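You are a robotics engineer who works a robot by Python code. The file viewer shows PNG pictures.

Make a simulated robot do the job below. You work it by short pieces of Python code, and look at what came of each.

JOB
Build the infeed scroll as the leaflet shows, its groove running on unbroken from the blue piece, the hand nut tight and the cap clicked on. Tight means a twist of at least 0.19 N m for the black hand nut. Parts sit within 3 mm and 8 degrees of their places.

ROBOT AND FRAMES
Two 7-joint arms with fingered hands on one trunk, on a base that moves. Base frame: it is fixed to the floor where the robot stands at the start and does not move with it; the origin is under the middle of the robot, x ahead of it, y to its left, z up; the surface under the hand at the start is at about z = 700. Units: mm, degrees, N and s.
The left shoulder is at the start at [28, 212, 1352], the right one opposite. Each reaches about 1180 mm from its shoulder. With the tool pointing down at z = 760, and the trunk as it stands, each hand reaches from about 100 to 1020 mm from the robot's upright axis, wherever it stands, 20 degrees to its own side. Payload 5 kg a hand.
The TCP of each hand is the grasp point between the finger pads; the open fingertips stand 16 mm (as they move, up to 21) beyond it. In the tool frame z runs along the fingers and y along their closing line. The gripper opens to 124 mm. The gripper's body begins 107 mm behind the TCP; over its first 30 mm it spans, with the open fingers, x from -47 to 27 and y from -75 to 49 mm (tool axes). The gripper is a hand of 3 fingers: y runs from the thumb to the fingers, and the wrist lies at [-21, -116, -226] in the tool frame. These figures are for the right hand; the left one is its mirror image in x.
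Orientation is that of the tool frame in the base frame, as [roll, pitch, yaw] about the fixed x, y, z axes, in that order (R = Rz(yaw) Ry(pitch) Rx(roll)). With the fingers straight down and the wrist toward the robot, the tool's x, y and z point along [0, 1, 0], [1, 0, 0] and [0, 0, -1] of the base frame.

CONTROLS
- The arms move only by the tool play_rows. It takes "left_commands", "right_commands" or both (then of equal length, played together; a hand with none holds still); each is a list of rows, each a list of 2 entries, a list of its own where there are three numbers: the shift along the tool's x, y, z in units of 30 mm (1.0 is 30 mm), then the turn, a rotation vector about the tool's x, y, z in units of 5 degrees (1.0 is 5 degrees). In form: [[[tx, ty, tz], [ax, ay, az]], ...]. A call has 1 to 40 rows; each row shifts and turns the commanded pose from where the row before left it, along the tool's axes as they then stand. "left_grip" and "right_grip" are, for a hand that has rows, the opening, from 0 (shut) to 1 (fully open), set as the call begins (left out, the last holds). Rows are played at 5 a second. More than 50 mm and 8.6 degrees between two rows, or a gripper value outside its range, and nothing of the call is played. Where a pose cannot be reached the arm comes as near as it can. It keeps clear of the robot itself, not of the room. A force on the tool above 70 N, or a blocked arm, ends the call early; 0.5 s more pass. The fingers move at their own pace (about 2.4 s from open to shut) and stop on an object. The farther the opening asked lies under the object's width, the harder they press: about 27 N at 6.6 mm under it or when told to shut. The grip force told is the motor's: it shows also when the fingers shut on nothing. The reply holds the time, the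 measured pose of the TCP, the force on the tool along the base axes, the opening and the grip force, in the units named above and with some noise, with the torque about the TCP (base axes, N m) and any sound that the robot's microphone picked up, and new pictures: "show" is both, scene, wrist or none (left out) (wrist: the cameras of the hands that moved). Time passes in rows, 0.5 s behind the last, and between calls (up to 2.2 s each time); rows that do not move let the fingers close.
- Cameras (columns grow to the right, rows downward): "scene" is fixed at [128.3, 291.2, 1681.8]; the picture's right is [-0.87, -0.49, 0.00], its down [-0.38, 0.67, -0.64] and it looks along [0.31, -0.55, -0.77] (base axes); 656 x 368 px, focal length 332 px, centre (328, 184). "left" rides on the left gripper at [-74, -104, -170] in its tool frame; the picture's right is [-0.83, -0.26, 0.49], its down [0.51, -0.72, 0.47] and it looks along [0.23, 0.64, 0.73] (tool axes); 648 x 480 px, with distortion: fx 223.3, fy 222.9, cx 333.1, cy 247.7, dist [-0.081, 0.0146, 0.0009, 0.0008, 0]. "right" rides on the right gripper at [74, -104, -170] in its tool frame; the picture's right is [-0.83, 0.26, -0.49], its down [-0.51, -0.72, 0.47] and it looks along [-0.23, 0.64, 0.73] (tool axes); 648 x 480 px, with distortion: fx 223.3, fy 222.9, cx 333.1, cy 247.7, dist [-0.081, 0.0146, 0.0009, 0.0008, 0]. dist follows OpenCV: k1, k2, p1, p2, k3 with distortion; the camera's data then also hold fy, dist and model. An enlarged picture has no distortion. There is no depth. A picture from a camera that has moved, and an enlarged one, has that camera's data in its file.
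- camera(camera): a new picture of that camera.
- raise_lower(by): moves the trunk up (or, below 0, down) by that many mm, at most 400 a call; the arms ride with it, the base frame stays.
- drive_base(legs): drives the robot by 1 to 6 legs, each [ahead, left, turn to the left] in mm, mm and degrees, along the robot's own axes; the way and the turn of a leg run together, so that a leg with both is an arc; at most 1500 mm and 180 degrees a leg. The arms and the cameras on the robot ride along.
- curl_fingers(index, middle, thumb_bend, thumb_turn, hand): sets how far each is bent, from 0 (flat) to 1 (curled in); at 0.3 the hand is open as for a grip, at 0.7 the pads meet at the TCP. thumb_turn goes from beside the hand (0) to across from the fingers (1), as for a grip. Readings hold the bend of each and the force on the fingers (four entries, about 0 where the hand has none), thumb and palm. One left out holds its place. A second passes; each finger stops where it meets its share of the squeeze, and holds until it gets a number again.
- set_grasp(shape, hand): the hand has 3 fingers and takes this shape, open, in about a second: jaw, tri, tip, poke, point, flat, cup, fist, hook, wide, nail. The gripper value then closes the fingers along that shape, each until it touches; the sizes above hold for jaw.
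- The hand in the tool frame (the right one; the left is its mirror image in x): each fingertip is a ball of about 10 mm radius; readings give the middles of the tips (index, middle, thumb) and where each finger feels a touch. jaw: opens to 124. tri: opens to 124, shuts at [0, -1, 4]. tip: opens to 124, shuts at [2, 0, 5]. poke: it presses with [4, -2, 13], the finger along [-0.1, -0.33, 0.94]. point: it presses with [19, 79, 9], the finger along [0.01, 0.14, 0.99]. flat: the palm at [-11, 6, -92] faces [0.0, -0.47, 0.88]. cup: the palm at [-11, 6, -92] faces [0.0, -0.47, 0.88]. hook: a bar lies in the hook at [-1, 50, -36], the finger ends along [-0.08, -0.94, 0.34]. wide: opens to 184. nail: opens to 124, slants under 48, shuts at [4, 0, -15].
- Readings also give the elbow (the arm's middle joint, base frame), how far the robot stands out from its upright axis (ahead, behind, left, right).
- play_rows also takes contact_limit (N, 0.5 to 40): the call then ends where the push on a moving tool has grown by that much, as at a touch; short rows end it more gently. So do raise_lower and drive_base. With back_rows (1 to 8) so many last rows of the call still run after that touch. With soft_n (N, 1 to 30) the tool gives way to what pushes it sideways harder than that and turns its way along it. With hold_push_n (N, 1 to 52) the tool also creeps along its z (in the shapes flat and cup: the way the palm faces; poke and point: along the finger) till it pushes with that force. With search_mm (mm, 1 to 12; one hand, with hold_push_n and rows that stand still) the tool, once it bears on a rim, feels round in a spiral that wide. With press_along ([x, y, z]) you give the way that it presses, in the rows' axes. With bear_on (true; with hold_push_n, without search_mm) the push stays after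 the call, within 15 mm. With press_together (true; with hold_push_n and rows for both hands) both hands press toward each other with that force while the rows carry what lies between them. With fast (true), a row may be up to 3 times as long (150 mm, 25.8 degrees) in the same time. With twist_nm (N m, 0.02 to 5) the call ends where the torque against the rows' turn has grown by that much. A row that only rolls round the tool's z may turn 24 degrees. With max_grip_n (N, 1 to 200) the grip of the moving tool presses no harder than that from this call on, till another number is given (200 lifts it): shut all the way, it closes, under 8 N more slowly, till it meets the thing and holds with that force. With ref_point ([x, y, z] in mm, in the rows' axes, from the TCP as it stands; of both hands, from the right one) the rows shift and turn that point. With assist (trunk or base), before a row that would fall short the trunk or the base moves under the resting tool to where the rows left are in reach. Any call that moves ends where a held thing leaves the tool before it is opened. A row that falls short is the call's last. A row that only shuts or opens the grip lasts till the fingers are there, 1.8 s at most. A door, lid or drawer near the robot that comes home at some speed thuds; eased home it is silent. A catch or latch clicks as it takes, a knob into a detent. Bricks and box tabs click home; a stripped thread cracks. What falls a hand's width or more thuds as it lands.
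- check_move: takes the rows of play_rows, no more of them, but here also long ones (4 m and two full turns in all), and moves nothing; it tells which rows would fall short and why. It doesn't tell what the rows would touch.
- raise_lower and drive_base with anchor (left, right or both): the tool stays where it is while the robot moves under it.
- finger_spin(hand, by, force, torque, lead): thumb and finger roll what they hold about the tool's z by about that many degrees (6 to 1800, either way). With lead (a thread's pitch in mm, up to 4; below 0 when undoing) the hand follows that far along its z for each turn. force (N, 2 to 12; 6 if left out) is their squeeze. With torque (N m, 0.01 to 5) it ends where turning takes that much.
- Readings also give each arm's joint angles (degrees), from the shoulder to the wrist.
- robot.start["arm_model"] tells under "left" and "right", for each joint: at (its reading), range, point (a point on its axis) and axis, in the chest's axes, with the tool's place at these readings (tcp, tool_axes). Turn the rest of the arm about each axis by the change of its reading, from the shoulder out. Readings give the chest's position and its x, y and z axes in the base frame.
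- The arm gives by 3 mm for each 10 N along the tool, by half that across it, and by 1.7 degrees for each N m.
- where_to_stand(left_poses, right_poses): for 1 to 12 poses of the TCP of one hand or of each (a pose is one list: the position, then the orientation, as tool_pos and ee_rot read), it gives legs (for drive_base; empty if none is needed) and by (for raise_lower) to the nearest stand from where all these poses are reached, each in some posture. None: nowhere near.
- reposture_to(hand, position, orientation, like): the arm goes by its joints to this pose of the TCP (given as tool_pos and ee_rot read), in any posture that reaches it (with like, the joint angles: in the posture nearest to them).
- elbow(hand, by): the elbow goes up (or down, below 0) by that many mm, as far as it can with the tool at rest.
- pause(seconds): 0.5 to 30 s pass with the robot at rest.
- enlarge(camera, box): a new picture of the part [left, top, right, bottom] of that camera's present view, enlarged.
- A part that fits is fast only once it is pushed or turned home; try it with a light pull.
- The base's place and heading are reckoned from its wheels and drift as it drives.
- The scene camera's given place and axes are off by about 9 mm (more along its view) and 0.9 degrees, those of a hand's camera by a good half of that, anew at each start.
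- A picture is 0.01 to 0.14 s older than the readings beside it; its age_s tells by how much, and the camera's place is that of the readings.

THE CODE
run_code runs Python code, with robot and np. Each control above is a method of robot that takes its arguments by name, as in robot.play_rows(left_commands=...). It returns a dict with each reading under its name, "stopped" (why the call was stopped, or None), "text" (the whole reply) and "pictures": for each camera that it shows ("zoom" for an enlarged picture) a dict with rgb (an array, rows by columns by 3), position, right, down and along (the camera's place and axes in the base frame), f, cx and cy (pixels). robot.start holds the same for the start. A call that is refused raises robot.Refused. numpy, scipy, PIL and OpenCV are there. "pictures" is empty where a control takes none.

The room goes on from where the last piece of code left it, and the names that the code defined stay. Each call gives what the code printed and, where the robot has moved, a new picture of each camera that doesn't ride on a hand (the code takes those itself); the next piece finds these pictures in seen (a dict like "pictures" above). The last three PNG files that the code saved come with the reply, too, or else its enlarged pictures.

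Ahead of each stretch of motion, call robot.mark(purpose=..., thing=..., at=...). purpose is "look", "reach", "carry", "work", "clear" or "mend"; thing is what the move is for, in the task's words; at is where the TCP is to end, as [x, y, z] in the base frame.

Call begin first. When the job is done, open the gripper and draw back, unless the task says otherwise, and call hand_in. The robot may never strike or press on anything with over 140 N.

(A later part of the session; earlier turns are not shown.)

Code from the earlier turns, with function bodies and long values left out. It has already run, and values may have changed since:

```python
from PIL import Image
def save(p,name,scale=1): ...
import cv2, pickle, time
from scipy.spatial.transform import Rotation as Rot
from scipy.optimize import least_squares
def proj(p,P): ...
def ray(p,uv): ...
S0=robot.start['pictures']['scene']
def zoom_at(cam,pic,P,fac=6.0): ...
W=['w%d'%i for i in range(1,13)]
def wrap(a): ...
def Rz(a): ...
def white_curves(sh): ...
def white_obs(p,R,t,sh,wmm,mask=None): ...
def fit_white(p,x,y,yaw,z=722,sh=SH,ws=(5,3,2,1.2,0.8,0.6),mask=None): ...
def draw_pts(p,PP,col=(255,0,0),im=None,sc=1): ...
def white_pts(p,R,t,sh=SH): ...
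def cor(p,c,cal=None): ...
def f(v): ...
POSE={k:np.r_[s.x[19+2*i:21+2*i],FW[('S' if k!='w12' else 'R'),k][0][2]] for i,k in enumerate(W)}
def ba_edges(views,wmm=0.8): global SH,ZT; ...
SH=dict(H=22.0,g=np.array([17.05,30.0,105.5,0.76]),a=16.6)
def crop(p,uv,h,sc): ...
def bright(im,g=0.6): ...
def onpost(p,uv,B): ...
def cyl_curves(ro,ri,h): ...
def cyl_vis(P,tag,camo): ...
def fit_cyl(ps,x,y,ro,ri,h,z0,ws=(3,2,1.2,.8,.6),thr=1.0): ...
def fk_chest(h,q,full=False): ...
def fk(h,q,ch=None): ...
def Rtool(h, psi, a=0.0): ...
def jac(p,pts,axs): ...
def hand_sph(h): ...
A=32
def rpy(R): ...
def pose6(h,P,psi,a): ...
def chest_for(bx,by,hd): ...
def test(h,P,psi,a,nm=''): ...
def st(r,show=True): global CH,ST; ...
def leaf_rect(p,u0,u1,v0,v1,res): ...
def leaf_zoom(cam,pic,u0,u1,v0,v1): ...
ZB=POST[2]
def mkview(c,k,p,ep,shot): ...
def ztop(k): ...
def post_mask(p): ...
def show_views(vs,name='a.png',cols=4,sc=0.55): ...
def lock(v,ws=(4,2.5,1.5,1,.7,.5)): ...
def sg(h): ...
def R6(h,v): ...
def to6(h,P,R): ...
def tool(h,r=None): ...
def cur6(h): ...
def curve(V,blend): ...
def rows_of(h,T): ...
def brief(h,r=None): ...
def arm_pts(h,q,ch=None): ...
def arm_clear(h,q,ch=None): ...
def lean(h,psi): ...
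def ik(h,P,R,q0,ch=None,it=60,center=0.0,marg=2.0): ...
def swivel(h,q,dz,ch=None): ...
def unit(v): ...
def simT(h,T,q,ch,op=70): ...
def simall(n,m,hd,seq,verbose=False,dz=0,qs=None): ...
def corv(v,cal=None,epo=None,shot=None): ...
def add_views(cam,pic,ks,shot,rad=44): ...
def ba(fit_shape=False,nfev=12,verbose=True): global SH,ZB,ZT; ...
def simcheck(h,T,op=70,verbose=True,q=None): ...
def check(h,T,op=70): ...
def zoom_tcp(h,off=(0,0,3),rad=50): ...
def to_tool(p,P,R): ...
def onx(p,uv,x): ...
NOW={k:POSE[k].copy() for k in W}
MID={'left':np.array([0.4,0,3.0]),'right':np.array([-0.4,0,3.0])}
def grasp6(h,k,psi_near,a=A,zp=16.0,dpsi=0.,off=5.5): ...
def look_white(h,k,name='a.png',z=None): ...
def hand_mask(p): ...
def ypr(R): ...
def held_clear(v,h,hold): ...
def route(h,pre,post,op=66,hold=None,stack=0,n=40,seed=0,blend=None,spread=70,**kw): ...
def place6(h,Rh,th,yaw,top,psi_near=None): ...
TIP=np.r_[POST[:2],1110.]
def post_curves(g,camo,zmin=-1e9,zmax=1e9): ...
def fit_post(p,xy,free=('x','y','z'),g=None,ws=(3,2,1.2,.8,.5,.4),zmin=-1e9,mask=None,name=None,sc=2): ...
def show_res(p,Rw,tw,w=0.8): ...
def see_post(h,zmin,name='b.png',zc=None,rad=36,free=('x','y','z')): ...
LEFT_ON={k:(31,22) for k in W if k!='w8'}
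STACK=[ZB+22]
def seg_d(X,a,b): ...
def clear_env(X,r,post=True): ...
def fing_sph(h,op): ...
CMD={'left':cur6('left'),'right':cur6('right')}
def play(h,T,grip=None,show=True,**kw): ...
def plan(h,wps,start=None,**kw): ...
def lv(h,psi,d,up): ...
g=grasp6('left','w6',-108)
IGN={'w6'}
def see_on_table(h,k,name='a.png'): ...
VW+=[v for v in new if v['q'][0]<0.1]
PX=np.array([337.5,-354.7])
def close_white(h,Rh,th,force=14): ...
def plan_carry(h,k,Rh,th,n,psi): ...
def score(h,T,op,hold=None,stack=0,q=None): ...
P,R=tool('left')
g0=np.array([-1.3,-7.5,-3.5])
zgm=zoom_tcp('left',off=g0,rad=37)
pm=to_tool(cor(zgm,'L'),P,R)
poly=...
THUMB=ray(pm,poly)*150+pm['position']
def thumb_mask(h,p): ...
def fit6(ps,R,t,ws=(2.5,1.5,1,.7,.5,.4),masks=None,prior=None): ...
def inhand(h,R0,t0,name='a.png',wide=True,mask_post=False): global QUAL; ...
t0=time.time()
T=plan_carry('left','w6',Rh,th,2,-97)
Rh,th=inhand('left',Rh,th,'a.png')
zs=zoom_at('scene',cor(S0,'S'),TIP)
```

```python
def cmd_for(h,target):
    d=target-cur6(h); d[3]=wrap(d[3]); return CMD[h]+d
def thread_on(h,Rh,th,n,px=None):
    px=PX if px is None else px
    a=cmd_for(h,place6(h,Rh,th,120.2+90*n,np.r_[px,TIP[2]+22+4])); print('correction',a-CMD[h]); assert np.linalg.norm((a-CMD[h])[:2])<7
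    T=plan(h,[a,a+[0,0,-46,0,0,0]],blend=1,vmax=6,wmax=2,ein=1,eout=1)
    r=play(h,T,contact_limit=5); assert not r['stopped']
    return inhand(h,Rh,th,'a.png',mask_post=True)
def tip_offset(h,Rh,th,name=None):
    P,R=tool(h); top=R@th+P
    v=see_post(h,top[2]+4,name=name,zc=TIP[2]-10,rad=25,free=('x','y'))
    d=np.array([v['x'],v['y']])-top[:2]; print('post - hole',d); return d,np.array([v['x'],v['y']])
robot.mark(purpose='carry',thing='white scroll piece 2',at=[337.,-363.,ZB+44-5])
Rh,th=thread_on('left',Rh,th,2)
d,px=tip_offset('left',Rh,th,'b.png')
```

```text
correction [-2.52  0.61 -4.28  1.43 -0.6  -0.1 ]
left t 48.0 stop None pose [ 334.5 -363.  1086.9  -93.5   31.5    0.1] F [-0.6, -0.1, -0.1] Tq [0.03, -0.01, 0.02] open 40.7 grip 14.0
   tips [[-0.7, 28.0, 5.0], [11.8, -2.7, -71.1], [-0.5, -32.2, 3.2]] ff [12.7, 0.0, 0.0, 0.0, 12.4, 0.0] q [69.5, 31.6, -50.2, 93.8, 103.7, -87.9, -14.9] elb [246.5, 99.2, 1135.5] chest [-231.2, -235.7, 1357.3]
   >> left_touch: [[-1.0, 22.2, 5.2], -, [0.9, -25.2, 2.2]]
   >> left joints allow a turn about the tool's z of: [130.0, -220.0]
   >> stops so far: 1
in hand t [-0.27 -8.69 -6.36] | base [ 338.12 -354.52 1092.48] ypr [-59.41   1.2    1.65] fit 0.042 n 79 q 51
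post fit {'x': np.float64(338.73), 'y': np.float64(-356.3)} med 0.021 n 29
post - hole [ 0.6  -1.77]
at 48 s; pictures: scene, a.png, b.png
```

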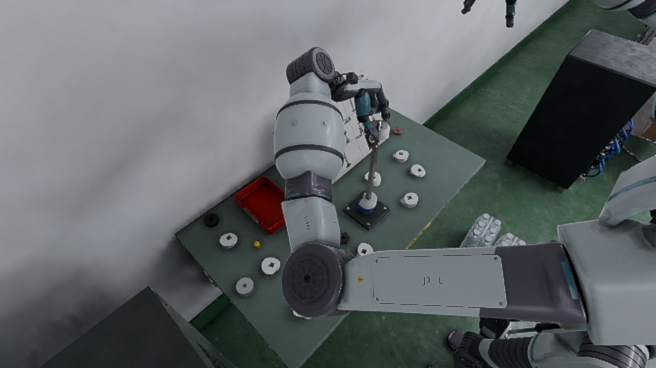

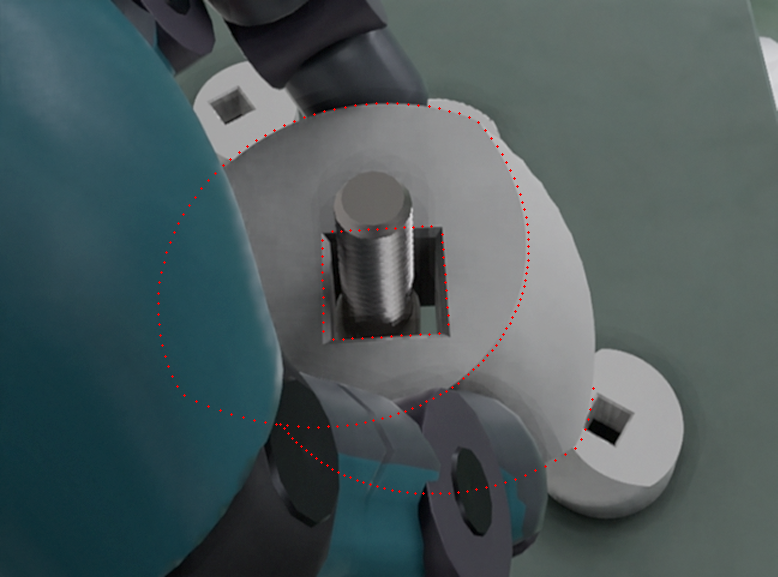

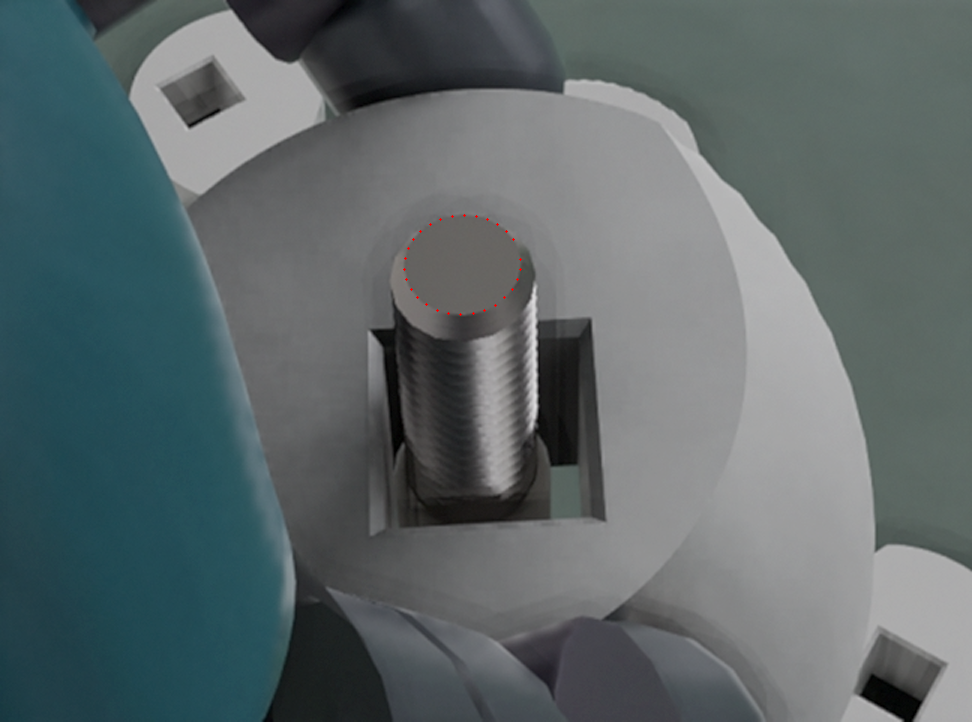

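```python
def slide_down(h,Rh,th,n,dxy,H=22,seat=None,extra=0.3):
    P,R=tool(h); top=(R@th+P)[2]; seat=ZB+22*n if seat is None else seat
    zb=top-H; end=seat-H-extra; z=[zb]; v=0
    while z[-1]>end+0.01:
        lim=7 if 1014<z[-1]<1040 else (14 if z[-1]>=1040 else 28)
        v=min(v+8,lim,max(2.5,0.5*(z[-1]-end))); z.append(max(end,z[-1]-v))
    c=CMD[h]; T=np.array([c+np.r_[np.array(dxy)*min(1,i/2),zz-zb,0,0,0] for i,zz in enumerate(z)])
    simcheck(h,T,47)
    r=play(h,T); assert not r['stopped']
    return inhand(h,Rh,th,'a.png',mask_post=True)
Rh,th=slide_down('left',Rh,th,2,(1.0,-1.0))
print('seat',ZB+44)
```

```text
rows 19 ikerr 0 q [ 55.  26. -57.  75.  95. -77. -39.] elb [ 184.   70. 1036.] {'post': (61, 10), 'f_post': (6, 1), 'f_stack': (0, 19), 'f_plate': (65, 19)}
left t 52.2 stop None pose [ 335.1 -363.8  793.1  -93.5   31.5    0.1] F [0.8, -0.6, 1.2] Tq [-0.05, 0.02, -0.02] open 40.7 grip 14.0
   tips [[-1.4, 28.5, 5.4], [11.8, -2.7, -71.1], [-0.7, -33.2, 2.9]] ff [13.6, 0.1, 0.1, 0.0, 12.5, 0.1] q [55.1, 26.0, -56.1, 74.6, 94.5, -77.4, -39.1] elb [180.5, 65.1, 1034.5] chest [-231.4, -235.7, 1357.5]
   >> left_touch: [[-1.0, 22.7, 4.6], -, [1.1, -25.4, 2.1]]
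   >> left joints allow a turn about the tool's z of: [120.0, -220.0]
   >> stops so far: 1
in hand t [ 0.31 -8.24 -6.92] | base [ 339.48 -355.82  798.85] ypr [-59.21   0.53   0.37] fit 0.020 n 74 q 61
seat 798.5202736788953
at 52 s; pictures: scene, a.png
```

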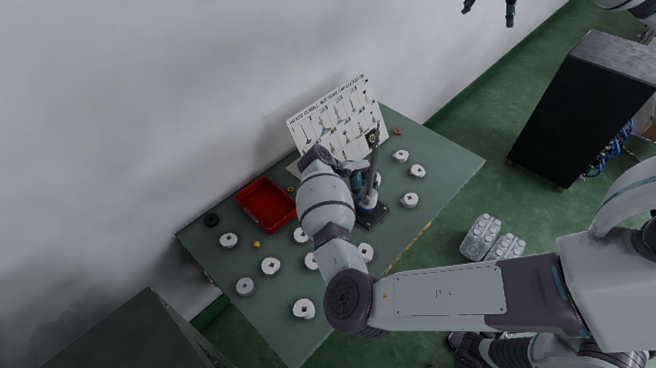

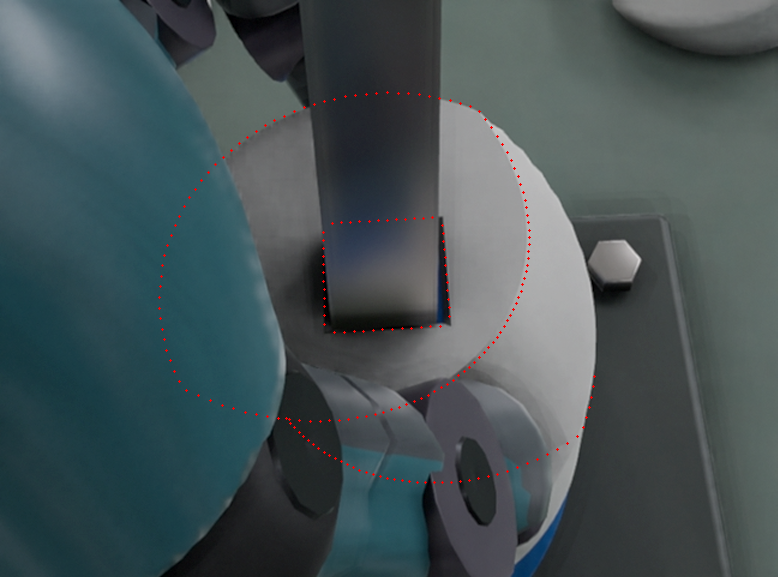

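```python
def release(h,thing,n=None,grip=0.63):
    robot.mark(purpose='clear',thing=thing,at=cur6(h)[:3].tolist())
    c=CMD[h]; r=play(h,np.array([c,c]),grip=grip,show=False); print('opened',r[h+'_opening'],r[h+'_finger forces'],r['time_s'])
    if n: STACK[0]=ZB+22*n
def plan_pick(h,k,psi,from_post=True,a=A,dpsi=0.):
    global IGN
    g=grasp6(h,k,psi,a=a,dpsi=dpsi); IGN={k}; c=CMD[h]; print('grasp',g)
    T=route(h,[c+lv(h,c[3],62,30)] if from_post else [],[g+lv(h,g[3],36,42),g+[0,0,1,0,0,0]],op=78,blend=([30] if from_post else [])+[400,25],eout=5); check(h,T,78)
    return T
release('left','white scroll piece 2',2)
T=plan_pick('left','w3',12); print(T.round(0))
```

```text
opened 75.0 [0.0, 0.0, 0.0, 0.0, 0.0, 0.0] 53.7
grasp [ 481.23 -152.57  719.27   12.92   32.      0.  ]
route cost 20.3 [0.  0.  0.  0.5]
rows 19 ikerr 0 q [ 20.  36. -26.  95.  18. -41.  71.] elb [-20. 209. 965.] {'post': (61, 0), 'cab': (45, 14), 'f_post': (12, 0), 'f_table': (4, 19), 'f_stack': (0, 0), 'f_tray': (17, 19), 'f_plate': (65, 0), 'f_w4': (18, 18)}
every row is in reach
[[ 335. -364.  793.  -94.   31.    0.]
 [ 345. -364.  798.  -94.   31.    0.]
 [ 375. -366.  812.  -94.   31.    0.]
 [ 401. -353.  819.  -87.   31.    0.]
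 [ 407. -334.  815.  -79.   31.    0.]
 [ 413. -316.  810.  -71.   31.    0.]
 [ 418. -297.  805.  -63.   32.    0.]
 [ 424. -278.  801.  -55.   32.    0.]
 [ 430. -259.  796.  -48.   32.    0.]
 [ 436. -241.  792.  -40.   32.    0.]
 [ 441. -222.  787.  -32.   32.    0.]
 [ 447. -203.  782.  -24.   32.    0.]
 [ 453. -184.  778.  -16.   32.    0.]
 [ 458. -166.  773.   -8.   32.    0.]
 [ 464. -147.  768.    0.   32.    0.]
 [ 469. -130.  764.    8.   32.    0.]
 [ 475. -127.  751.   13.   32.    0.]
 [ 479. -141.  734.   13.   32.    0.]
 [ 481. -150.  724.   13.   32.    0.]
 [ 481. -153.  720.   13.   32.    0.]]
at 54 s; pictures: scene
```

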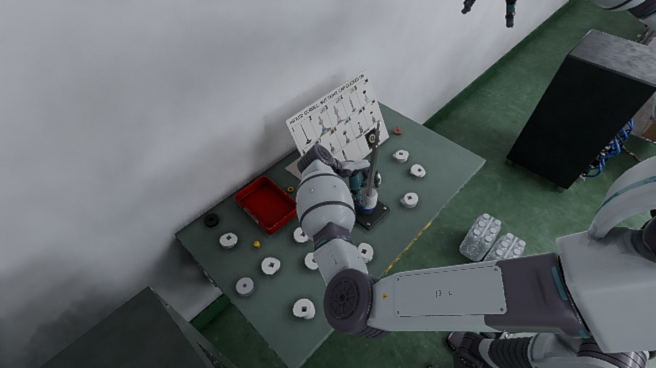

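```python
def pick(h,k,T,n):
    robot.mark(purpose='reach',thing='white scroll piece %d'%n,at=T[-1][:3].tolist())
    r=play(h,T); assert not r['stopped']
    Rh,th=see_on_table(h,k,'b.png'); assert QUAL>45
    P,R=tool(h); assert np.linalg.norm((R@th+P)[:2]-NOW[k][:2])<6
    return close_white(h,Rh,th)
Rh,th=pick('left','w3',T,3)
T=plan_carry('left','w3',Rh,th,3,-7); print(T.round(0))
```

```text
left t 58.0 stop None pose [ 482.2 -149.9  720.5   12.8   32.1   -0.2] F [-0.4, 0.5, 0.8] Tq [0.03, -0.01, 0.01] open 76.2 grip 0.1
   tips [[0.4, 49.1, 5.2], [12.6, -5.4, -56.6], [0.4, -50.1, 3.0]] ff [0.0, 0.0, 0.0, 0.0, 0.0, 0.1] q [19.8, 35.9, -25.3, 95.3, 17.8, -40.7, 69.9] elb [-22.1, 206.8, 961.3] chest [-231.2, -235.7, 1357.4]
   >> left joints allow a turn about the tool's z of: [330.0, -140.0]
   >> stops so far: 1
in hand t [-2.37 -7.14  0.03] | base [ 475.69 -153.47  721.72] ypr [48.99  0.09  0.14] fit 0.024 n 90 q 74
   off by [-0.46  1.55 -0.8 ] 0.07712134084260924
type A correction [ 0.85 -2.14 -2.31]
left t 59.8 stop None pose [ 481.6 -154.2  718.1   12.8   32.1   -0.2] F [0.8, 1.2, 1.5] Tq [-0.02, 0.01, -0.03] open 45.3 grip 13.8
   tips [[-0.8, 29.9, 5.6], [13.5, -5.3, -57.7], [0.1, -33.7, 3.3]] ff [3.8, 0.0, 0.0, 0.0, 3.7, 0.0] q [20.0, 35.5, -25.4, 94.9, 17.6, -40.6, 69.8] elb [-23.5, 206.5, 958.7] chest [-231.3, -235.6, 1357.3]
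   >> left_mean force: [0.09, 0.13, -0.08]
   >> left_touch: [[-1.3, 22.4, 5.2], -, [0.5, -24.8, 2.3]]
   >> right_mean force: [0.12, -0.06, -0.09]
   >> left joints allow a turn about the tool's z of: [330.0, -150.0]
   >> stops so far: 1
in hand t [-2.12 -5.36 -4.36] | base [ 476.25 -154.89  722.9 ] ypr [48.78  0.37  0.11] fit 0.028 n 97 q 70
hover [ 342.82 -355.74 1137.53   -6.     31.97   -0.62]
route cost 16.7 [-28.7   16.06 136.11   0.66]
rows 15 ikerr 0 q [ 51.  32. -34. 132.  36. -91.  76.] elb [ 163.  131. 1040.] {'cab': (49, 7), 'f_post': (18, 14), 'f_table': (1, 0), 'f_tray': (23, 0), 'f_w4': (22, 0), 'lim4': (57, 15)}
every row is in reach
held clearance 16.868902525320436
[[ 482. -154.  718.   13.   32.   -0.]
 [ 482. -154.  729.   13.   32.   -0.]
 [ 481. -155.  761.   13.   32.   -0.]
 [ 472. -163.  803.   11.   32.   -0.]
 [ 462. -172.  844.   10.   32.   -0.]
 [ 452. -181.  886.    8.   32.   -0.]
 [ 441. -190.  927.    7.   32.   -0.]
 [ 431. -199.  968.    5.   32.   -0.]
 [ 421. -211. 1008.    3.   32.   -0.]
 [ 410. -225. 1048.    2.   32.   -0.]
 [ 400. -243. 1086.   -0.   32.   -0.]
 [ 390. -270. 1118.   -2.   32.   -1.]
 [ 381. -307. 1139.   -5.   32.   -1.]
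 [ 364. -337. 1145.   -6.   32.   -1.]
 [ 348. -351. 1140.   -6.   32.   -1.]
 [ 343. -356. 1138.   -6.   32.   -1.]]
at 60 s; pictures: scene, b.png
```

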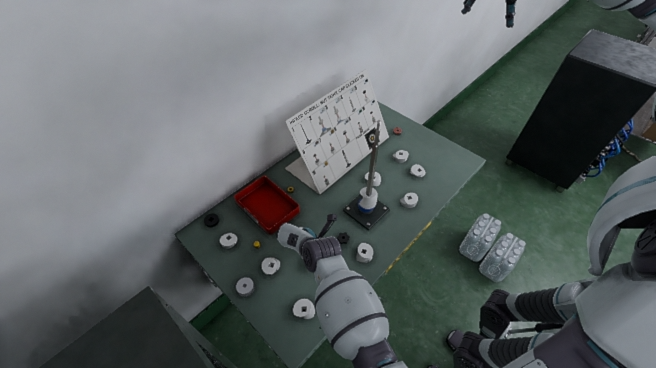

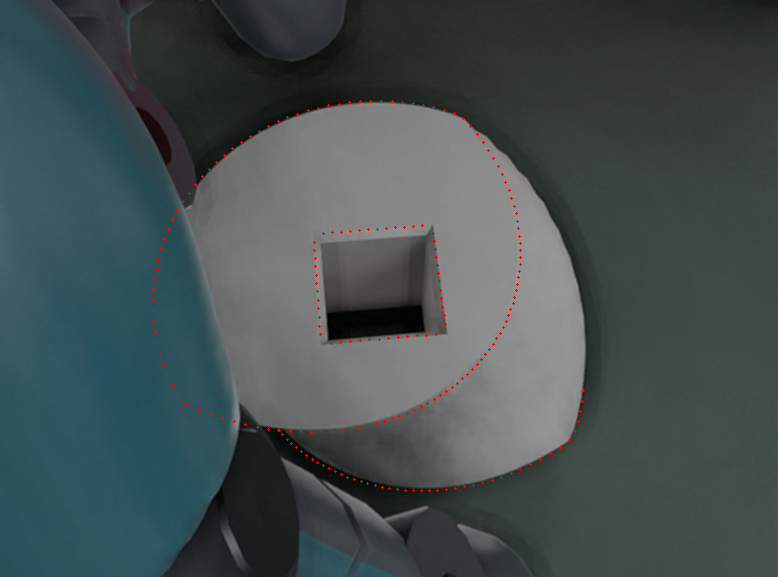

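```python
def carry_thread(h,T,Rh,th,n,px=None):
    robot.mark(purpose='carry',thing='white scroll piece %d'%n,at=[float(T[-1][0]),float(T[-1][1]),float(ZB+22*n-5)])
    r=play(h,T); assert not r['stopped']
    R2,t2=inhand(h,Rh,th,'c.png'); assert QUAL>45 and np.linalg.norm(t2-th)<5
    R3,t3=thread_on(h,R2,t2,n,px)
    d,p=tip_offset(h,R3,t3,'b.png')
    return R3,t3,d
Rh,th,d=carry_thread('left',T,Rh,th,3)
```

```text
left t 63.3 stop None pose [ 343.1 -355.2 1137.3   -5.9   31.7   -0.5] F [-0.5, -0.3, -0.8] Tq [0.03, -0.01, 0.0] open 41.0 grip 14.4
   tips [[-0.8, 29.9, 5.6], [13.0, -3.6, -71.0], [0.6, -31.4, 2.7]] ff [12.6, 0.0, 0.0, 0.0, 12.3, 0.0] q [50.9, 32.2, -33.8, 132.2, 35.7, -91.6, 76.1] elb [163.5, 130.3, 1041.1] chest [-231.3, -235.2, 1357.3]
   >> left_touch: [[-0.8, 23.1, 4.9], -, [-0.3, -23.7, 2.5]]
   >> left joints allow a turn about the tool's z of: [250.0, -80.0]
   >> stops so far: 1
in hand t [-1.01 -6.05 -5.12] | base [ 337.22 -352.78 1142.14] ypr [29.75  0.02  0.81] fit 0.030 n 115 q 87
correction [ 0.33 -1.93 -4.77  0.14  0.64 -0.58]
left t 65.9 stop None pose [ 343.7 -356.6 1086.9   -5.8   32.3   -1.1] F [-0.2, 0.3, -0.6] Tq [-0.01, 0.0, -0.02] open 41.0 grip 14.5
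   tips [[-0.8, 29.9, 5.6], [13.0, -3.6, -71.0], [0.6, -31.4, 2.7]] ff [12.6, 0.1, 0.1, 0.1, 12.4, 0.0] q [45.5, 33.4, -35.6, 131.4, 30.8, -85.2, 75.8] elb [133.3, 146.9, 1016.8] chest [-231.1, -235.2, 1357.0]
   >> left_touch: [[-0.7, 22.5, 5.1], -, [1.3, -24.7, 2.2]]
   >> left joints allow a turn about the tool's z of: [250.0, -90.0]
   >> stops so far: 1
in hand t [-1.46 -7.47 -3.03] | base [ 336.24 -355.53 1090.12] ypr [29.96 -0.19  0.11] fit 0.022 n 89 q 73
post fit {'x': np.float64(336.81), 'y': np.float64(-354.31)} med 0.027 n 29
post - hole [0.57 1.22]
at 66 s; pictures: scene, c.png, a.png, b.png
```

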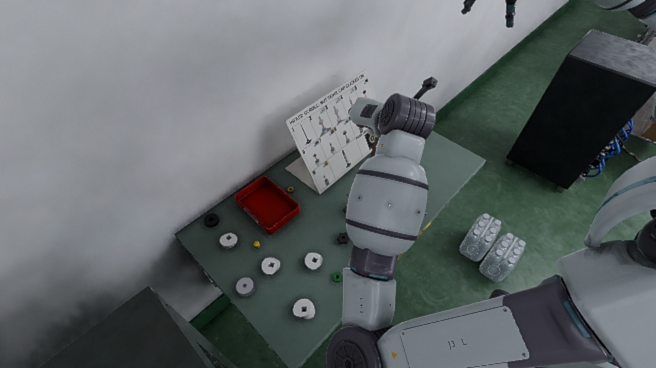

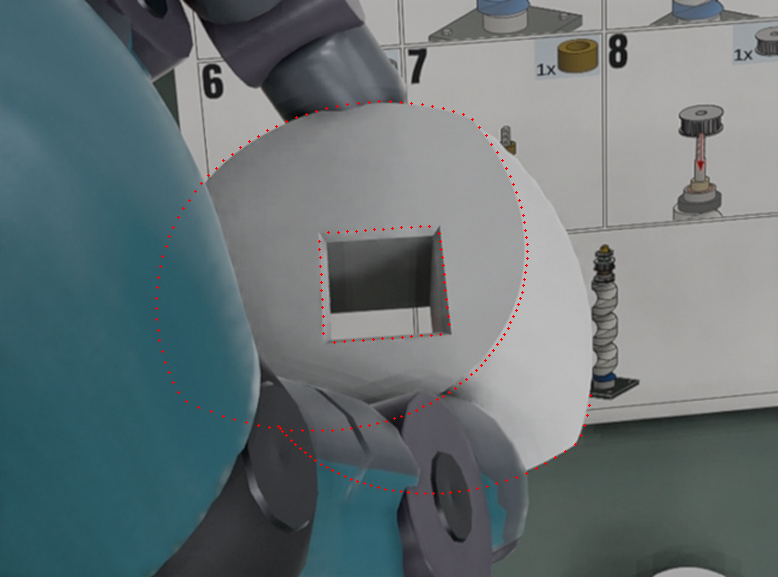

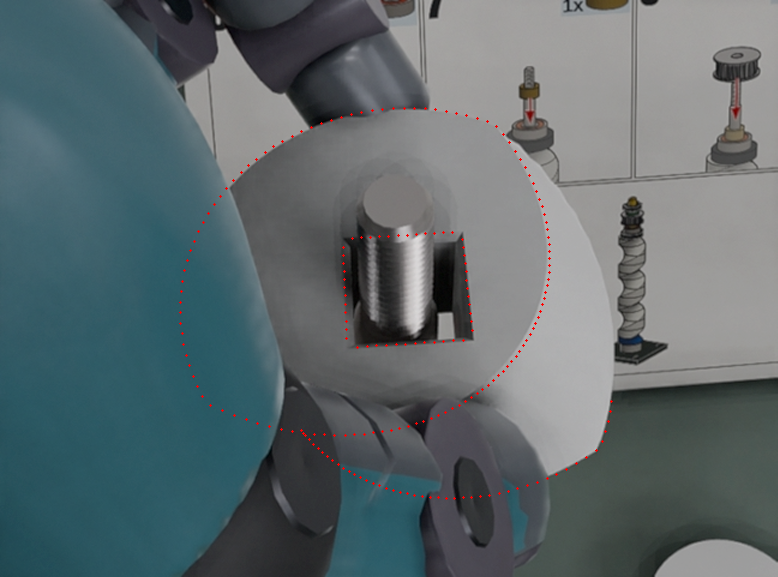

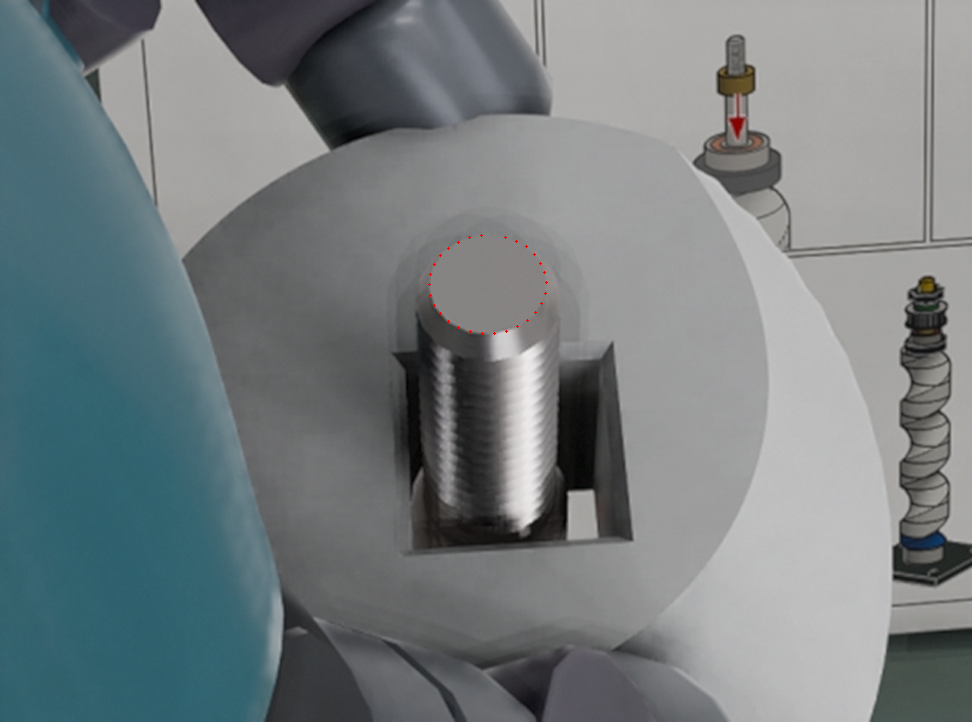

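```python
def finish(h,Rh,th,n,d):
    Rh,th=slide_down(h,Rh,th,n,np.clip(d,-1.5,1.5)*0.8)
    P,R=tool(h); err=(R@th+P)[2]-(ZB+22*n); yaw=wrap(ypr(R@Rh)[0]-120-90*n); print('seat error %.1f yaw error %.1f'%(err,yaw))
    assert abs(err)<3.5 and abs(yaw)<5
    release(h,'white scroll piece %d'%n,n)
finish('left',Rh,th,3,d)
# left goes on to wait above its next piece (w4)
g=grasp6('left','w4',15); IGN=set(); c=CMD['left']
TL=plan('left',[c+lv('left',c[3],62,30),g+lv('left',g[3],45,85)],blend=40); check('left',TL,78)
print(TL.round(0))
```

```text
rows 18 ikerr 0 q [ 26.  33. -42. 114.  14. -54.  73.] elb [ 13. 173. 957.] {'post': (67, 10), 'f_post': (8, 0), 'f_stack': (2, 18), 'lim4': (62, 0)}
left t 69.8 stop None pose [ 344.1 -357.2  815.6   -5.8   32.3   -1.1] F [0.5, 3.0, 0.8] Tq [0.0, 0.0, -0.01] open 41.2 grip 14.0
   tips [[-0.8, 29.9, 5.6], [13.0, -3.6, -71.0], [0.6, -31.4, 2.7]] ff [13.4, 0.0, 0.1, 0.0, 11.9, 0.0] q [26.4, 33.1, -41.9, 113.7, 13.9, -54.4, 72.3] elb [11.7, 170.5, 953.8] chest [-230.9, -235.0, 1356.8]
   >> left_touch: [[-0.6, 23.0, 5.2], -, [0.3, -23.7, 2.6]]
   >> left joints allow a turn about the tool's z of: [330.0, -80.0]
   >> stops so far: 1
in hand t [-1.69 -6.71 -5.09] | base [ 337.45 -355.3   820.7 ] ypr [30.09  0.29  0.16] fit 0.024 n 85 q 72
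seat error 0.2 yaw error 0.1
opened 76.7 [0.0, 0.0, 0.0, 0.1, 0.0, 0.0] 71.5
rows 10 ikerr 0 q [  4.  56. -19. 116.  17. -41.  88.] elb [ -80.  348. 1074.] {'post': (67, 0), 'cab': (23, 8), 'f_post': (12, 0), 'f_stack': (2, 0)}
every row is in reach
[[ 344. -357.  817.   -6.   32.   -1.]
 [ 345. -347.  822.   -6.   32.   -1.]
 [ 348. -318.  835.   -6.   32.   -1.]
 [ 353. -277.  842.   -4.   32.   -1.]
 [ 359. -235.  837.   -1.   32.   -1.]
 [ 366. -193.  829.    3.   32.   -1.]
 [ 372. -151.  822.    7.   32.   -0.]
 [ 379. -109.  815.   10.   32.   -0.]
 [ 384.  -75.  809.   13.   32.   -0.]
 [ 387.  -54.  805.   15.   32.   -0.]
 [ 388.  -47.  804.   16.   32.   -0.]]
at 71 s; pictures: scene, a.png
```

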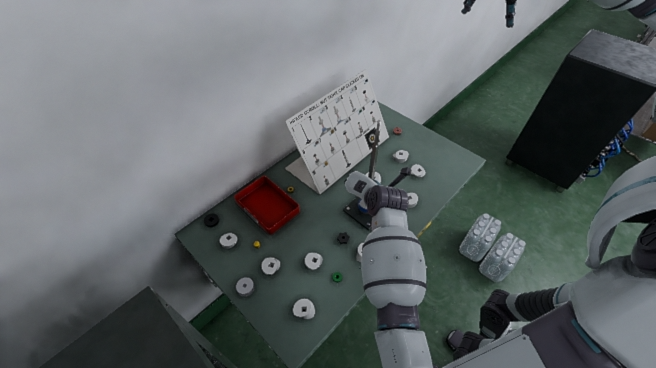

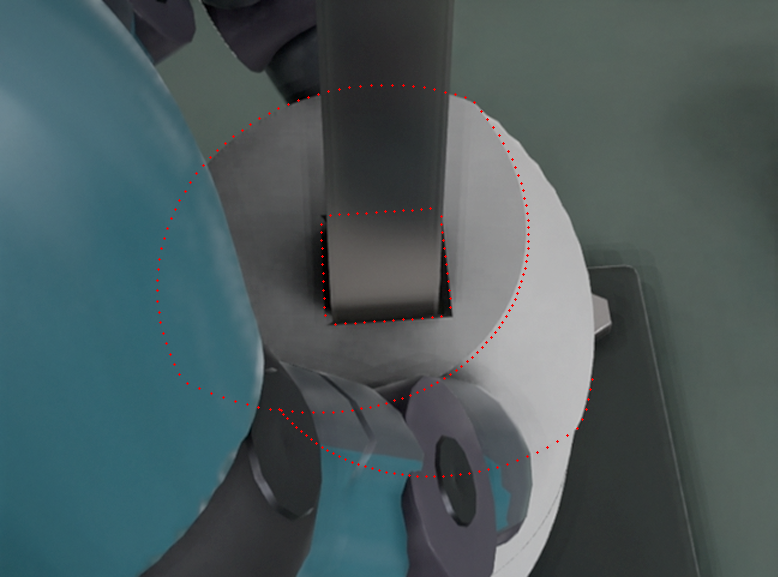

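```python
TL=plan('left',[c+lv('left',c[3],62,30),[372,-150,830,5,A,0]],blend=40); check('left',TL,78)
robot.mark(purpose='reach',thing='white scroll piece 4',at=[370.,-490.,720.])
r=st(robot.set_grasp(shape='tip',hand='right')); brief('right'); CMD['right']=cur6('right')
TR=plan_pick('right','w12',-62,from_post=False,dpsi=12); TR[-1,2]+=2; TR[-2,2]+=1.5; TR[-3,2]+=1; print(TR.round(0))
def arms_gap(TL,TR):
    qa=np.array(ST['left_joint angles'],float); qb=np.array(ST['right_joint angles'],float); out=[]
    for i in range(max(len(TL),len(TR))):
        X=[]
        for h,T,q in(('left',TL,qa),('right',TR,qb)):
            v=T[min(i,len(T)-1)]; R=R6(h,v); q[:]=ik(h,v[:3],R,q,it=10)[0]; A_,r_=arm_pts(h,q); S=fing_sph(h,78)
            X.append((np.vstack([A_[:12],S[:,:3]@R.T+v[:3]]),np.r_[r_[:12],S[:,3]]))
        out.append(int((np.linalg.norm(X[0][0][:,None]-X[1][0][None],axis=2)-X[0][1][:,None]-X[1][1][None]).min()))
    return out
print(arms_gap(TL,TR))
```

```text
rows 8 ikerr 0 q [ 14.  53. -28. 119.  21. -46.  79.] elb [ -38.  316. 1048.] {'post': (67, 0), 'cab': (26, 8), 'f_post': (12, 0), 'f_stack': (2, 0)}
every row is in reach
right t 72.4 stop None pose [ 204.7 -864.1 1205.7  -14.1   -0.1   -0.1] F [-0.3, 0.3, -0.4] Tq [-0.02, -0.01, -0.01] open 116.2 grip 0.0
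   tips [[-0.5, 71.3, 3.2], [-13.7, -3.0, -51.2], [0.3, -71.7, 2.0]] ff [0.0, 0.0, 0.0, 0.1, 0.1, 0.0] q [29.6, 74.1, 5.2, 116.2, 69.3, -82.5, 24.0] elb [-306.1, -909.4, 1238.9] chest [-231.1, -235.3, 1356.8]
   >> stops so far: 1
grasp [ 374.5  -496.14  719.27  -62.87   32.      0.  ]
route cost 19.5 [0.  0.  0.  0.5]
rows 18 ikerr 0 q [ 17.  16. -29. 100. -19. -63.  97.] elb [-228. -571.  891.] {'post': (33, 18), 'stack': (64, 18), 'f_post': (61, 18), 'f_leaf': (56, 18), 'f_table': (4, 18), 'f_stack': (40, 18), 'f_plate': (13, 18)}
every row is in reach
[[ 205. -864. 1206.  -14.   -0.   -0.]
 [ 207. -857. 1197.  -15.    1.   -0.]
 [ 215. -838. 1172.  -18.    2.   -0.]
 [ 225. -811. 1139.  -21.    5.   -0.]
 [ 236. -785. 1105.  -25.    7.   -0.]
 [ 246. -758. 1072.  -29.   10.   -0.]
 [ 257. -732. 1038.  -32.   12.   -0.]
 [ 267. -705. 1005.  -36.   14.   -0.]
 [ 277. -679.  971.  -40.   17.   -0.]
 [ 288. -652.  938.  -43.   19.   -0.]
 [ 298. -626.  904.  -47.   22.   -0.]
 [ 308. -599.  871.  -51.   24.   -0.]
 [ 319. -573.  837.  -55.   26.   -0.]
 [ 329. -546.  804.  -58.   29.   -0.]
 [ 339. -523.  774.  -61.   31.   -0.]
 [ 352. -508.  750.  -63.   32.   -0.]
 [ 364. -501.  734.  -63.   32.    0.]
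 [ 372. -497.  725.  -63.   32.    0.]
 [ 374. -496.  722.  -63.   32.    0.]]
[535, 531, 518, 503, 495, 489, 480, 461, 431, 398, 365, 335, 306, 280, 260, 251, 239, 232, 230]
at 74 s; pictures: scene
```

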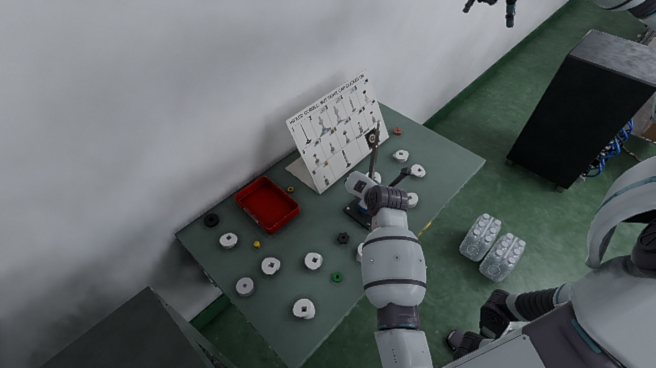

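```python
best=None
for x in (380,420,460):
  for y in (-200,-160):
    for z in (790,830):
        Tt=plan('left',[c+lv('left',c[3],62,30),[x,y,z,10,A,0]],blend=40); q,e,w=simcheck('left',Tt,78,False); print(x,y,z,w['cab'],end=' | ')
        if best is None or w['cab'][0]>best[0]: best=(w['cab'][0],Tt)
TL=best[1]; print(); check('left',TL,78); print(min(arms_gap(TL,TR)))
def play2(TL,TR,gl=None,gr=None,**kw):
    n=max(len(TL),len(TR)); TL=np.vstack([TL]+[TL[-1:]]*(n-len(TL))); TR=np.vstack([TR]+[TR[-1:]]*(n-len(TR)))
    a=dict(left_commands=rows_of('left',TL),right_commands=rows_of('right',TR))
    if gl is not None: a['left_grip']=gl
    if gr is not None: a['right_grip']=gr
    r=st(robot.play_rows(**a,**kw))
    for h,T in(('left',TL),('right',TR)):
        m=cur6(h); c=CMD[h]+(T[-1]-T[0]); m[3]=c[3]+wrap(m[3]-c[3]); CMD[h]=m if r['stopped'] else c+0.25*(m-c); brief(h)
    return r
assert best[0]>=30
robot.mark(purpose='reach',thing='white scroll piece 4',at=TR[-1][:3].tolist())
r=play2(TL,TR,gr=0.63)
Rh,th=see_on_table('right','w12','a.png')
R5=robot.camera(camera='right')['pictures']['right']; save(R5,'b.png',2)
```

```text
380 -200 790 (61, 5) | 380 -200 830 (51, 7) | 380 -160 790 (39, 7) | 380 -160 830 (33, 8) | 420 -200 790 (65, 5) | 420 -200 830 (56, 6) | 420 -160 790 (43, 8) | 420 -160 830 (37, 8) | 460 -200 790 (68, 5) | 460 -200 830 (62, 6) | 460 -160 790 (49, 8) | 460 -160 830 (44, 7) | 
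rows 8 ikerr 0 q [ 24.  40. -32. 105.  17. -48.  77.] elb [  9. 228. 988.] {'post': (67, 0), 'cab': (68, 5), 'f_post': (12, 0), 'f_stack': (2, 0), 'f_tray': (52, 8)}
every row is in reach
184
left t 80.3 stop None pose [ 459.3 -201.5  788.8    9.9   32.2    0.2] F [1.2, 0.6, -0.8] Tq [-0.01, 0.0, 0.01] open 77.1 grip 0.1
   tips [[-0.2, 48.7, 4.9], [13.1, -5.4, -57.2], [0.4, -49.9, 2.5]] ff [0.0, 0.0, 0.0, 0.0, 0.0, 0.1] q [24.7, 40.7, -32.6, 104.7, 17.9, -48.1, 77.5] elb [10.1, 227.7, 987.5] chest [-231.8, -236.1, 1355.4]
   >> left joints allow a turn about the tool's z of: [340.0, -130.0]
   >> right joints allow a turn about the tool's z of: [150.0, -360.0]
   >> stops so far: 1
right t 80.3 stop None pose [ 374.9 -495.3  721.5  -62.7   31.9   -0.1] F [-0.3, 0.4, 0.0] Tq [-0.01, -0.02, 0.01] open 78.8 grip 0.1
   tips [[0.0, 47.8, 5.1], [-13.0, -4.0, -56.4], [0.4, -50.0, 4.1]] ff [0.0, 0.0, 0.1, 0.0, 0.1, 0.1] q [17.4, 15.4, -28.4, 100.2, -19.4, -62.9, 96.6] elb [-230.0, -569.2, 889.1] chest [-231.8, -236.1, 1355.4]
   >> left joints allow a turn about the tool's z of: [340.0, -130.0]
   >> right joints allow a turn about the tool's z of: [150.0, -360.0]
   >> stops so far: 1
in hand t [ 2.27 -5.75 -0.1 ] | base [ 373.94 -489.32  722.78] ypr [-38.86  -0.18   0.15] fit 0.018 n 108 q 92
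   off by [0.83 1.35 0.26] 0.010630405134861576
at 80 s; pictures: scene, a.png, b.png
```

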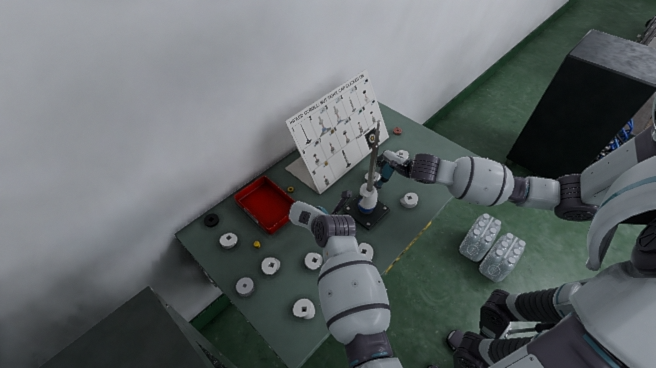

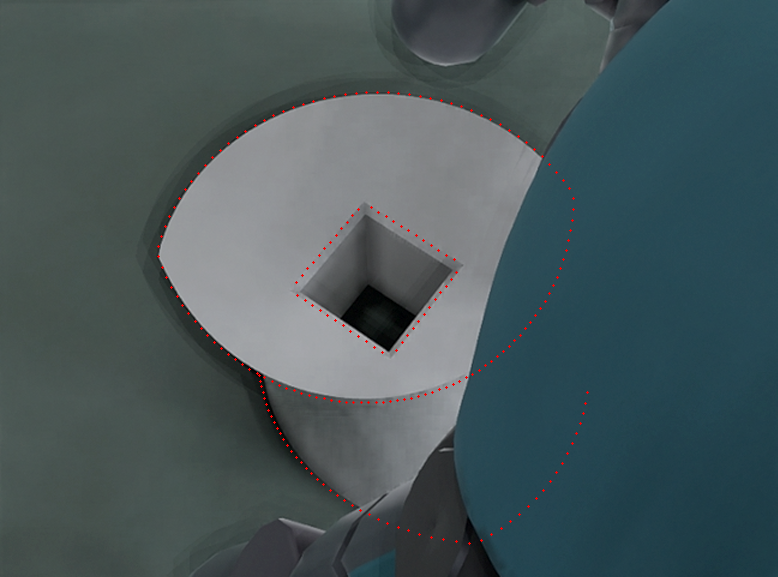

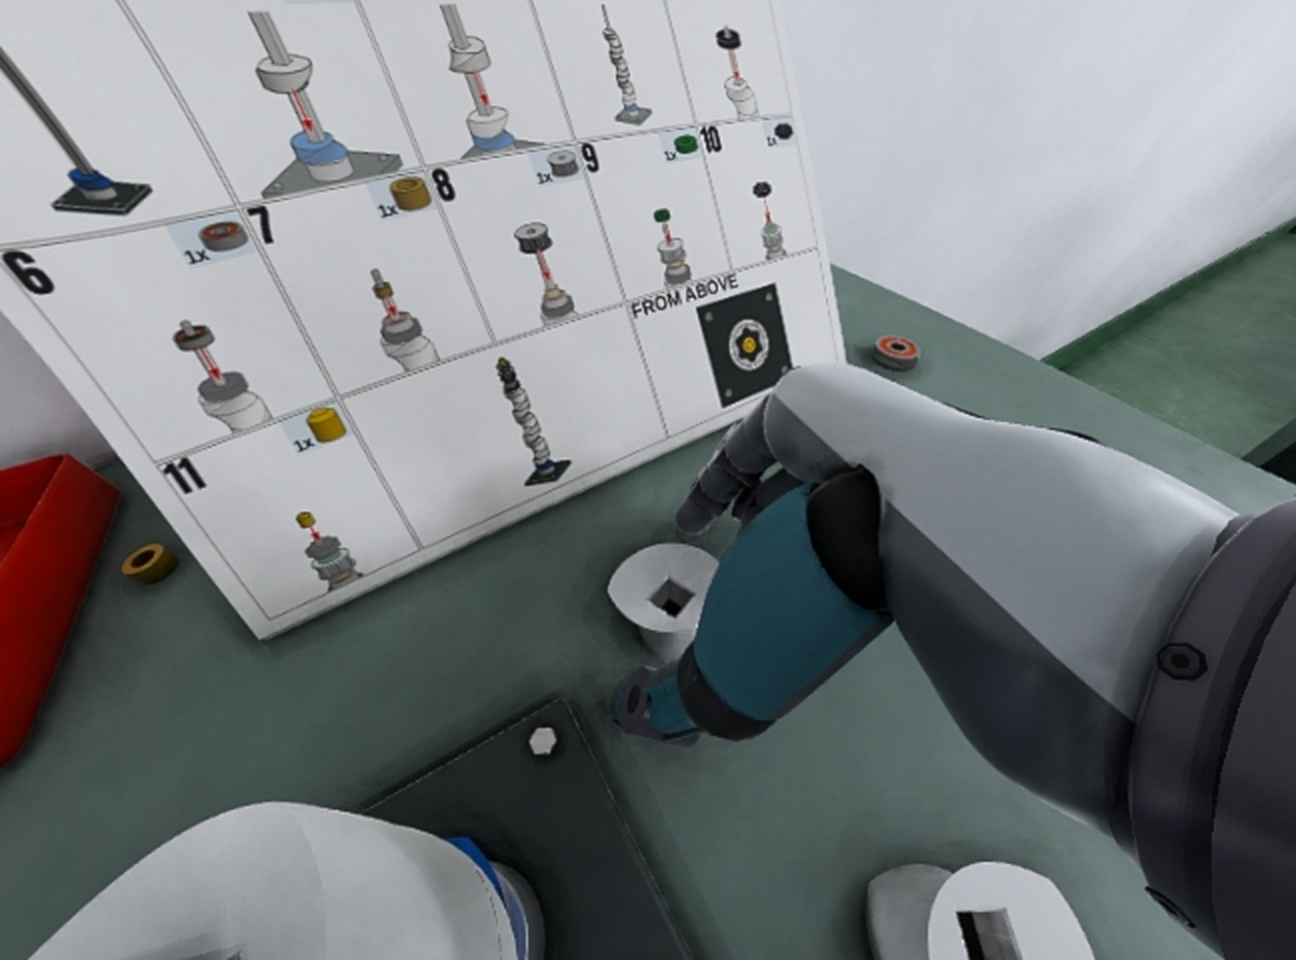

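```python
new=add_views('right',R5,['w12','w9'],'R5',rad=38)
for v in new: lock(v,(2,1.5,1,.7,.5)); print(v['c'],v['k'],v['loc']-POSE[v['k']],v['q'])
VW+=[v for v in new if v['q'][0]<0.1 and v['q'][1]>60]; m=ba()
for k in W:
    if k in LEFT_ON: NOW[k]=POSE[k].copy()
Rh,th=see_on_table('right','w12',None)
Rh,th=close_white('right',Rh,th)
def place6(h,Rh,th,yaw,top,psi_near=None):
    R=Rz(yaw)@Rh.T; v=to6(h,np.asarray(top,float)-R@th,R)
    if psi_near is not None: v[3]=psi_near+wrap(v[3]-psi_near)
    return v
T=plan_carry('right','w12',Rh,th,4,90); print(T.round(0))
q=simcheck('right',T,47)[0]; simcheck('right',plan('right',[T[-1]+[0,0,-300,0,0,0]],start=T[-1]),47,q=q)
print(min(arms_gap(CMD['left'][None],T)))
```

```text
R w12 [0.93 1.23 0.03] (0.04, 157)
R w9 [ 0.56  1.2  -0.02] (0.02, 166)
CAL {'S': array([-2.21,  5.1 , -1.82, -0.39,  0.21,  0.68]), 'L': array([ 3.54, -1.2 ,  1.01,  0.1 , -0.26, -0.3 ]), 'R': array([ 3.21, -3.87, -0.35, -0.49, -0.39, -0.15])} 
sd [1.2  0.93 0.81 0.03 0.06 0.06 0.55 0.72 0.78 0.04 0.06 0.07 0.64 0.67 0.95 0.06 0.06 0.07] 
ZT 701.19+-0.94 ZB 755.19 EPS {0: array([-0.87, -2.51, -0.09]), 1: array([-0.3 , -1.56, -0.14])} blue [ 337.7  -355.36  119.91] [0.46 0.47 0.18] med [0.04 0.17] it 2
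in hand t [ 1.94 -5.01 -0.94] | base [ 373.63 -490.32  723.32] ypr [-38.9   -0.09   0.04] fit 0.017 n 120 q 103
   off by [0.2  0.42 0.13] -0.08532745941329267
type A correction [ 2.39 -1.57 -1.71]
right t 82.2 stop None pose [ 376.6 -497.2  719.8  -62.8   31.9   -0.1] F [-0.1, 0.3, 0.3] Tq [0.04, 0.01, 0.01] open 42.2 grip 14.0
   tips [[0.7, 28.7, 4.9], [-14.1, -3.3, -57.2], [0.8, -34.8, 3.9]] ff [4.3, 0.0, 0.1, 0.0, 4.3, 0.0] q [17.6, 15.4, -28.3, 99.9, -19.3, -62.7, 96.6] elb [-224.1, -568.6, 889.6] chest [-231.8, -236.1, 1355.4]
   >> left_mean force: [-0.13, 0.08, 0.03]
   >> right_mean force: [-0.13, -0.06, 0.27]
   >> right_touch: [[0.3, 21.8, 4.7], -, [0.2, -26.0, 3.3]]
   >> right joints allow a turn about the tool's z of: [150.0, -360.0]
   >> stops so far: 1
in hand t [ 1.1  -7.86 -1.37] | base [ 373.2  -490.11  721.54] ypr [-37.91   0.38  -1.53] fit 0.033 n 97 q 70
hover [ 336.95 -346.87 1140.52   95.11   33.45    0.26]
route cost 29.9 [ 53.35 -63.57 107.61   0.76]
rows 24 ikerr 0 q [  78.   17.  -52.   79.  110. -110.  -30.] elb [ 127. -657. 1169.] {'post': (32, 0), 'stack': (64, 0), 'f_post': (20, 24), 'f_leaf': (64, 0), 'f_table': (3, 0), 'f_stack': (47, 0), 'f_plate': (25, 0), 'lim6': (16, 22)}
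every row is in reach
held clearance 17.339316598447795
[[ 377. -497.  720.  -63.   32.   -0.]
 [ 377. -497.  731.  -63.   32.   -0.]
 [ 378. -497.  765.  -61.   32.   -0.]
 [ 381. -498.  789.  -53.   32.   -0.]
 [ 384. -498.  809.  -45.   32.   -0.]
 [ 387. -498.  829.  -37.   32.    0.]
 [ 391. -498.  849.  -29.   32.    0.]
 [ 394. -498.  869.  -21.   32.    0.]
 [ 397. -498.  889.  -13.   32.    0.]
 [ 400. -498.  909.   -6.   32.    0.]
 [ 404. -498.  928.    2.   33.    0.]
 [ 406. -498.  948.   10.   33.    0.]
 [ 409. -496.  968.   18.   33.    0.]
 [ 411. -494.  988.   26.   33.    0.]
 [ 412. -491. 1008.   34.   33.    0.]
 [ 413. -487. 1027.   42.   33.    0.]
 [ 413. -481. 1047.   50.   33.    0.]
 [ 411. -473. 1066.   58.   33.    0.]
 [ 408. -462. 1086.   66.   33.    0.]
 [ 401. -445. 1105.   74.   33.    0.]
 [ 390. -419. 1123.   82.   33.    0.]
 [ 378. -392. 1142.   90.   33.    0.]
 [ 359. -366. 1149.   95.   33.    0.]
 [ 342. -351. 1143.   95.   33.    0.]
 [ 337. -347. 1141.   95.   33.    0.]]
rows 24 ikerr 0 q [  78.   17.  -52.   79.  110. -110.  -30.] elb [ 127. -657. 1169.] {'post': (32, 0), 'stack': (64, 0), 'f_post': (20, 24), 'f_leaf': (64, 0), 'f_table': (3, 0), 'f_stack': (47, 0), 'f_plate': (25, 0), 'lim6': (16, 22)}
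rows 10 ikerr 0 q [ 64.  14. -60.  63.  95. -99. -55.] elb [  82. -618. 1066.] {'post': (63, 6), 'f_post': (5, 2), 'f_stack': (4, 10), 'lim6': (25, 0)}
157
at 82 s; pictures: scene, 270_zoom.png, 272_zoom.png, 275_zoom.png
```

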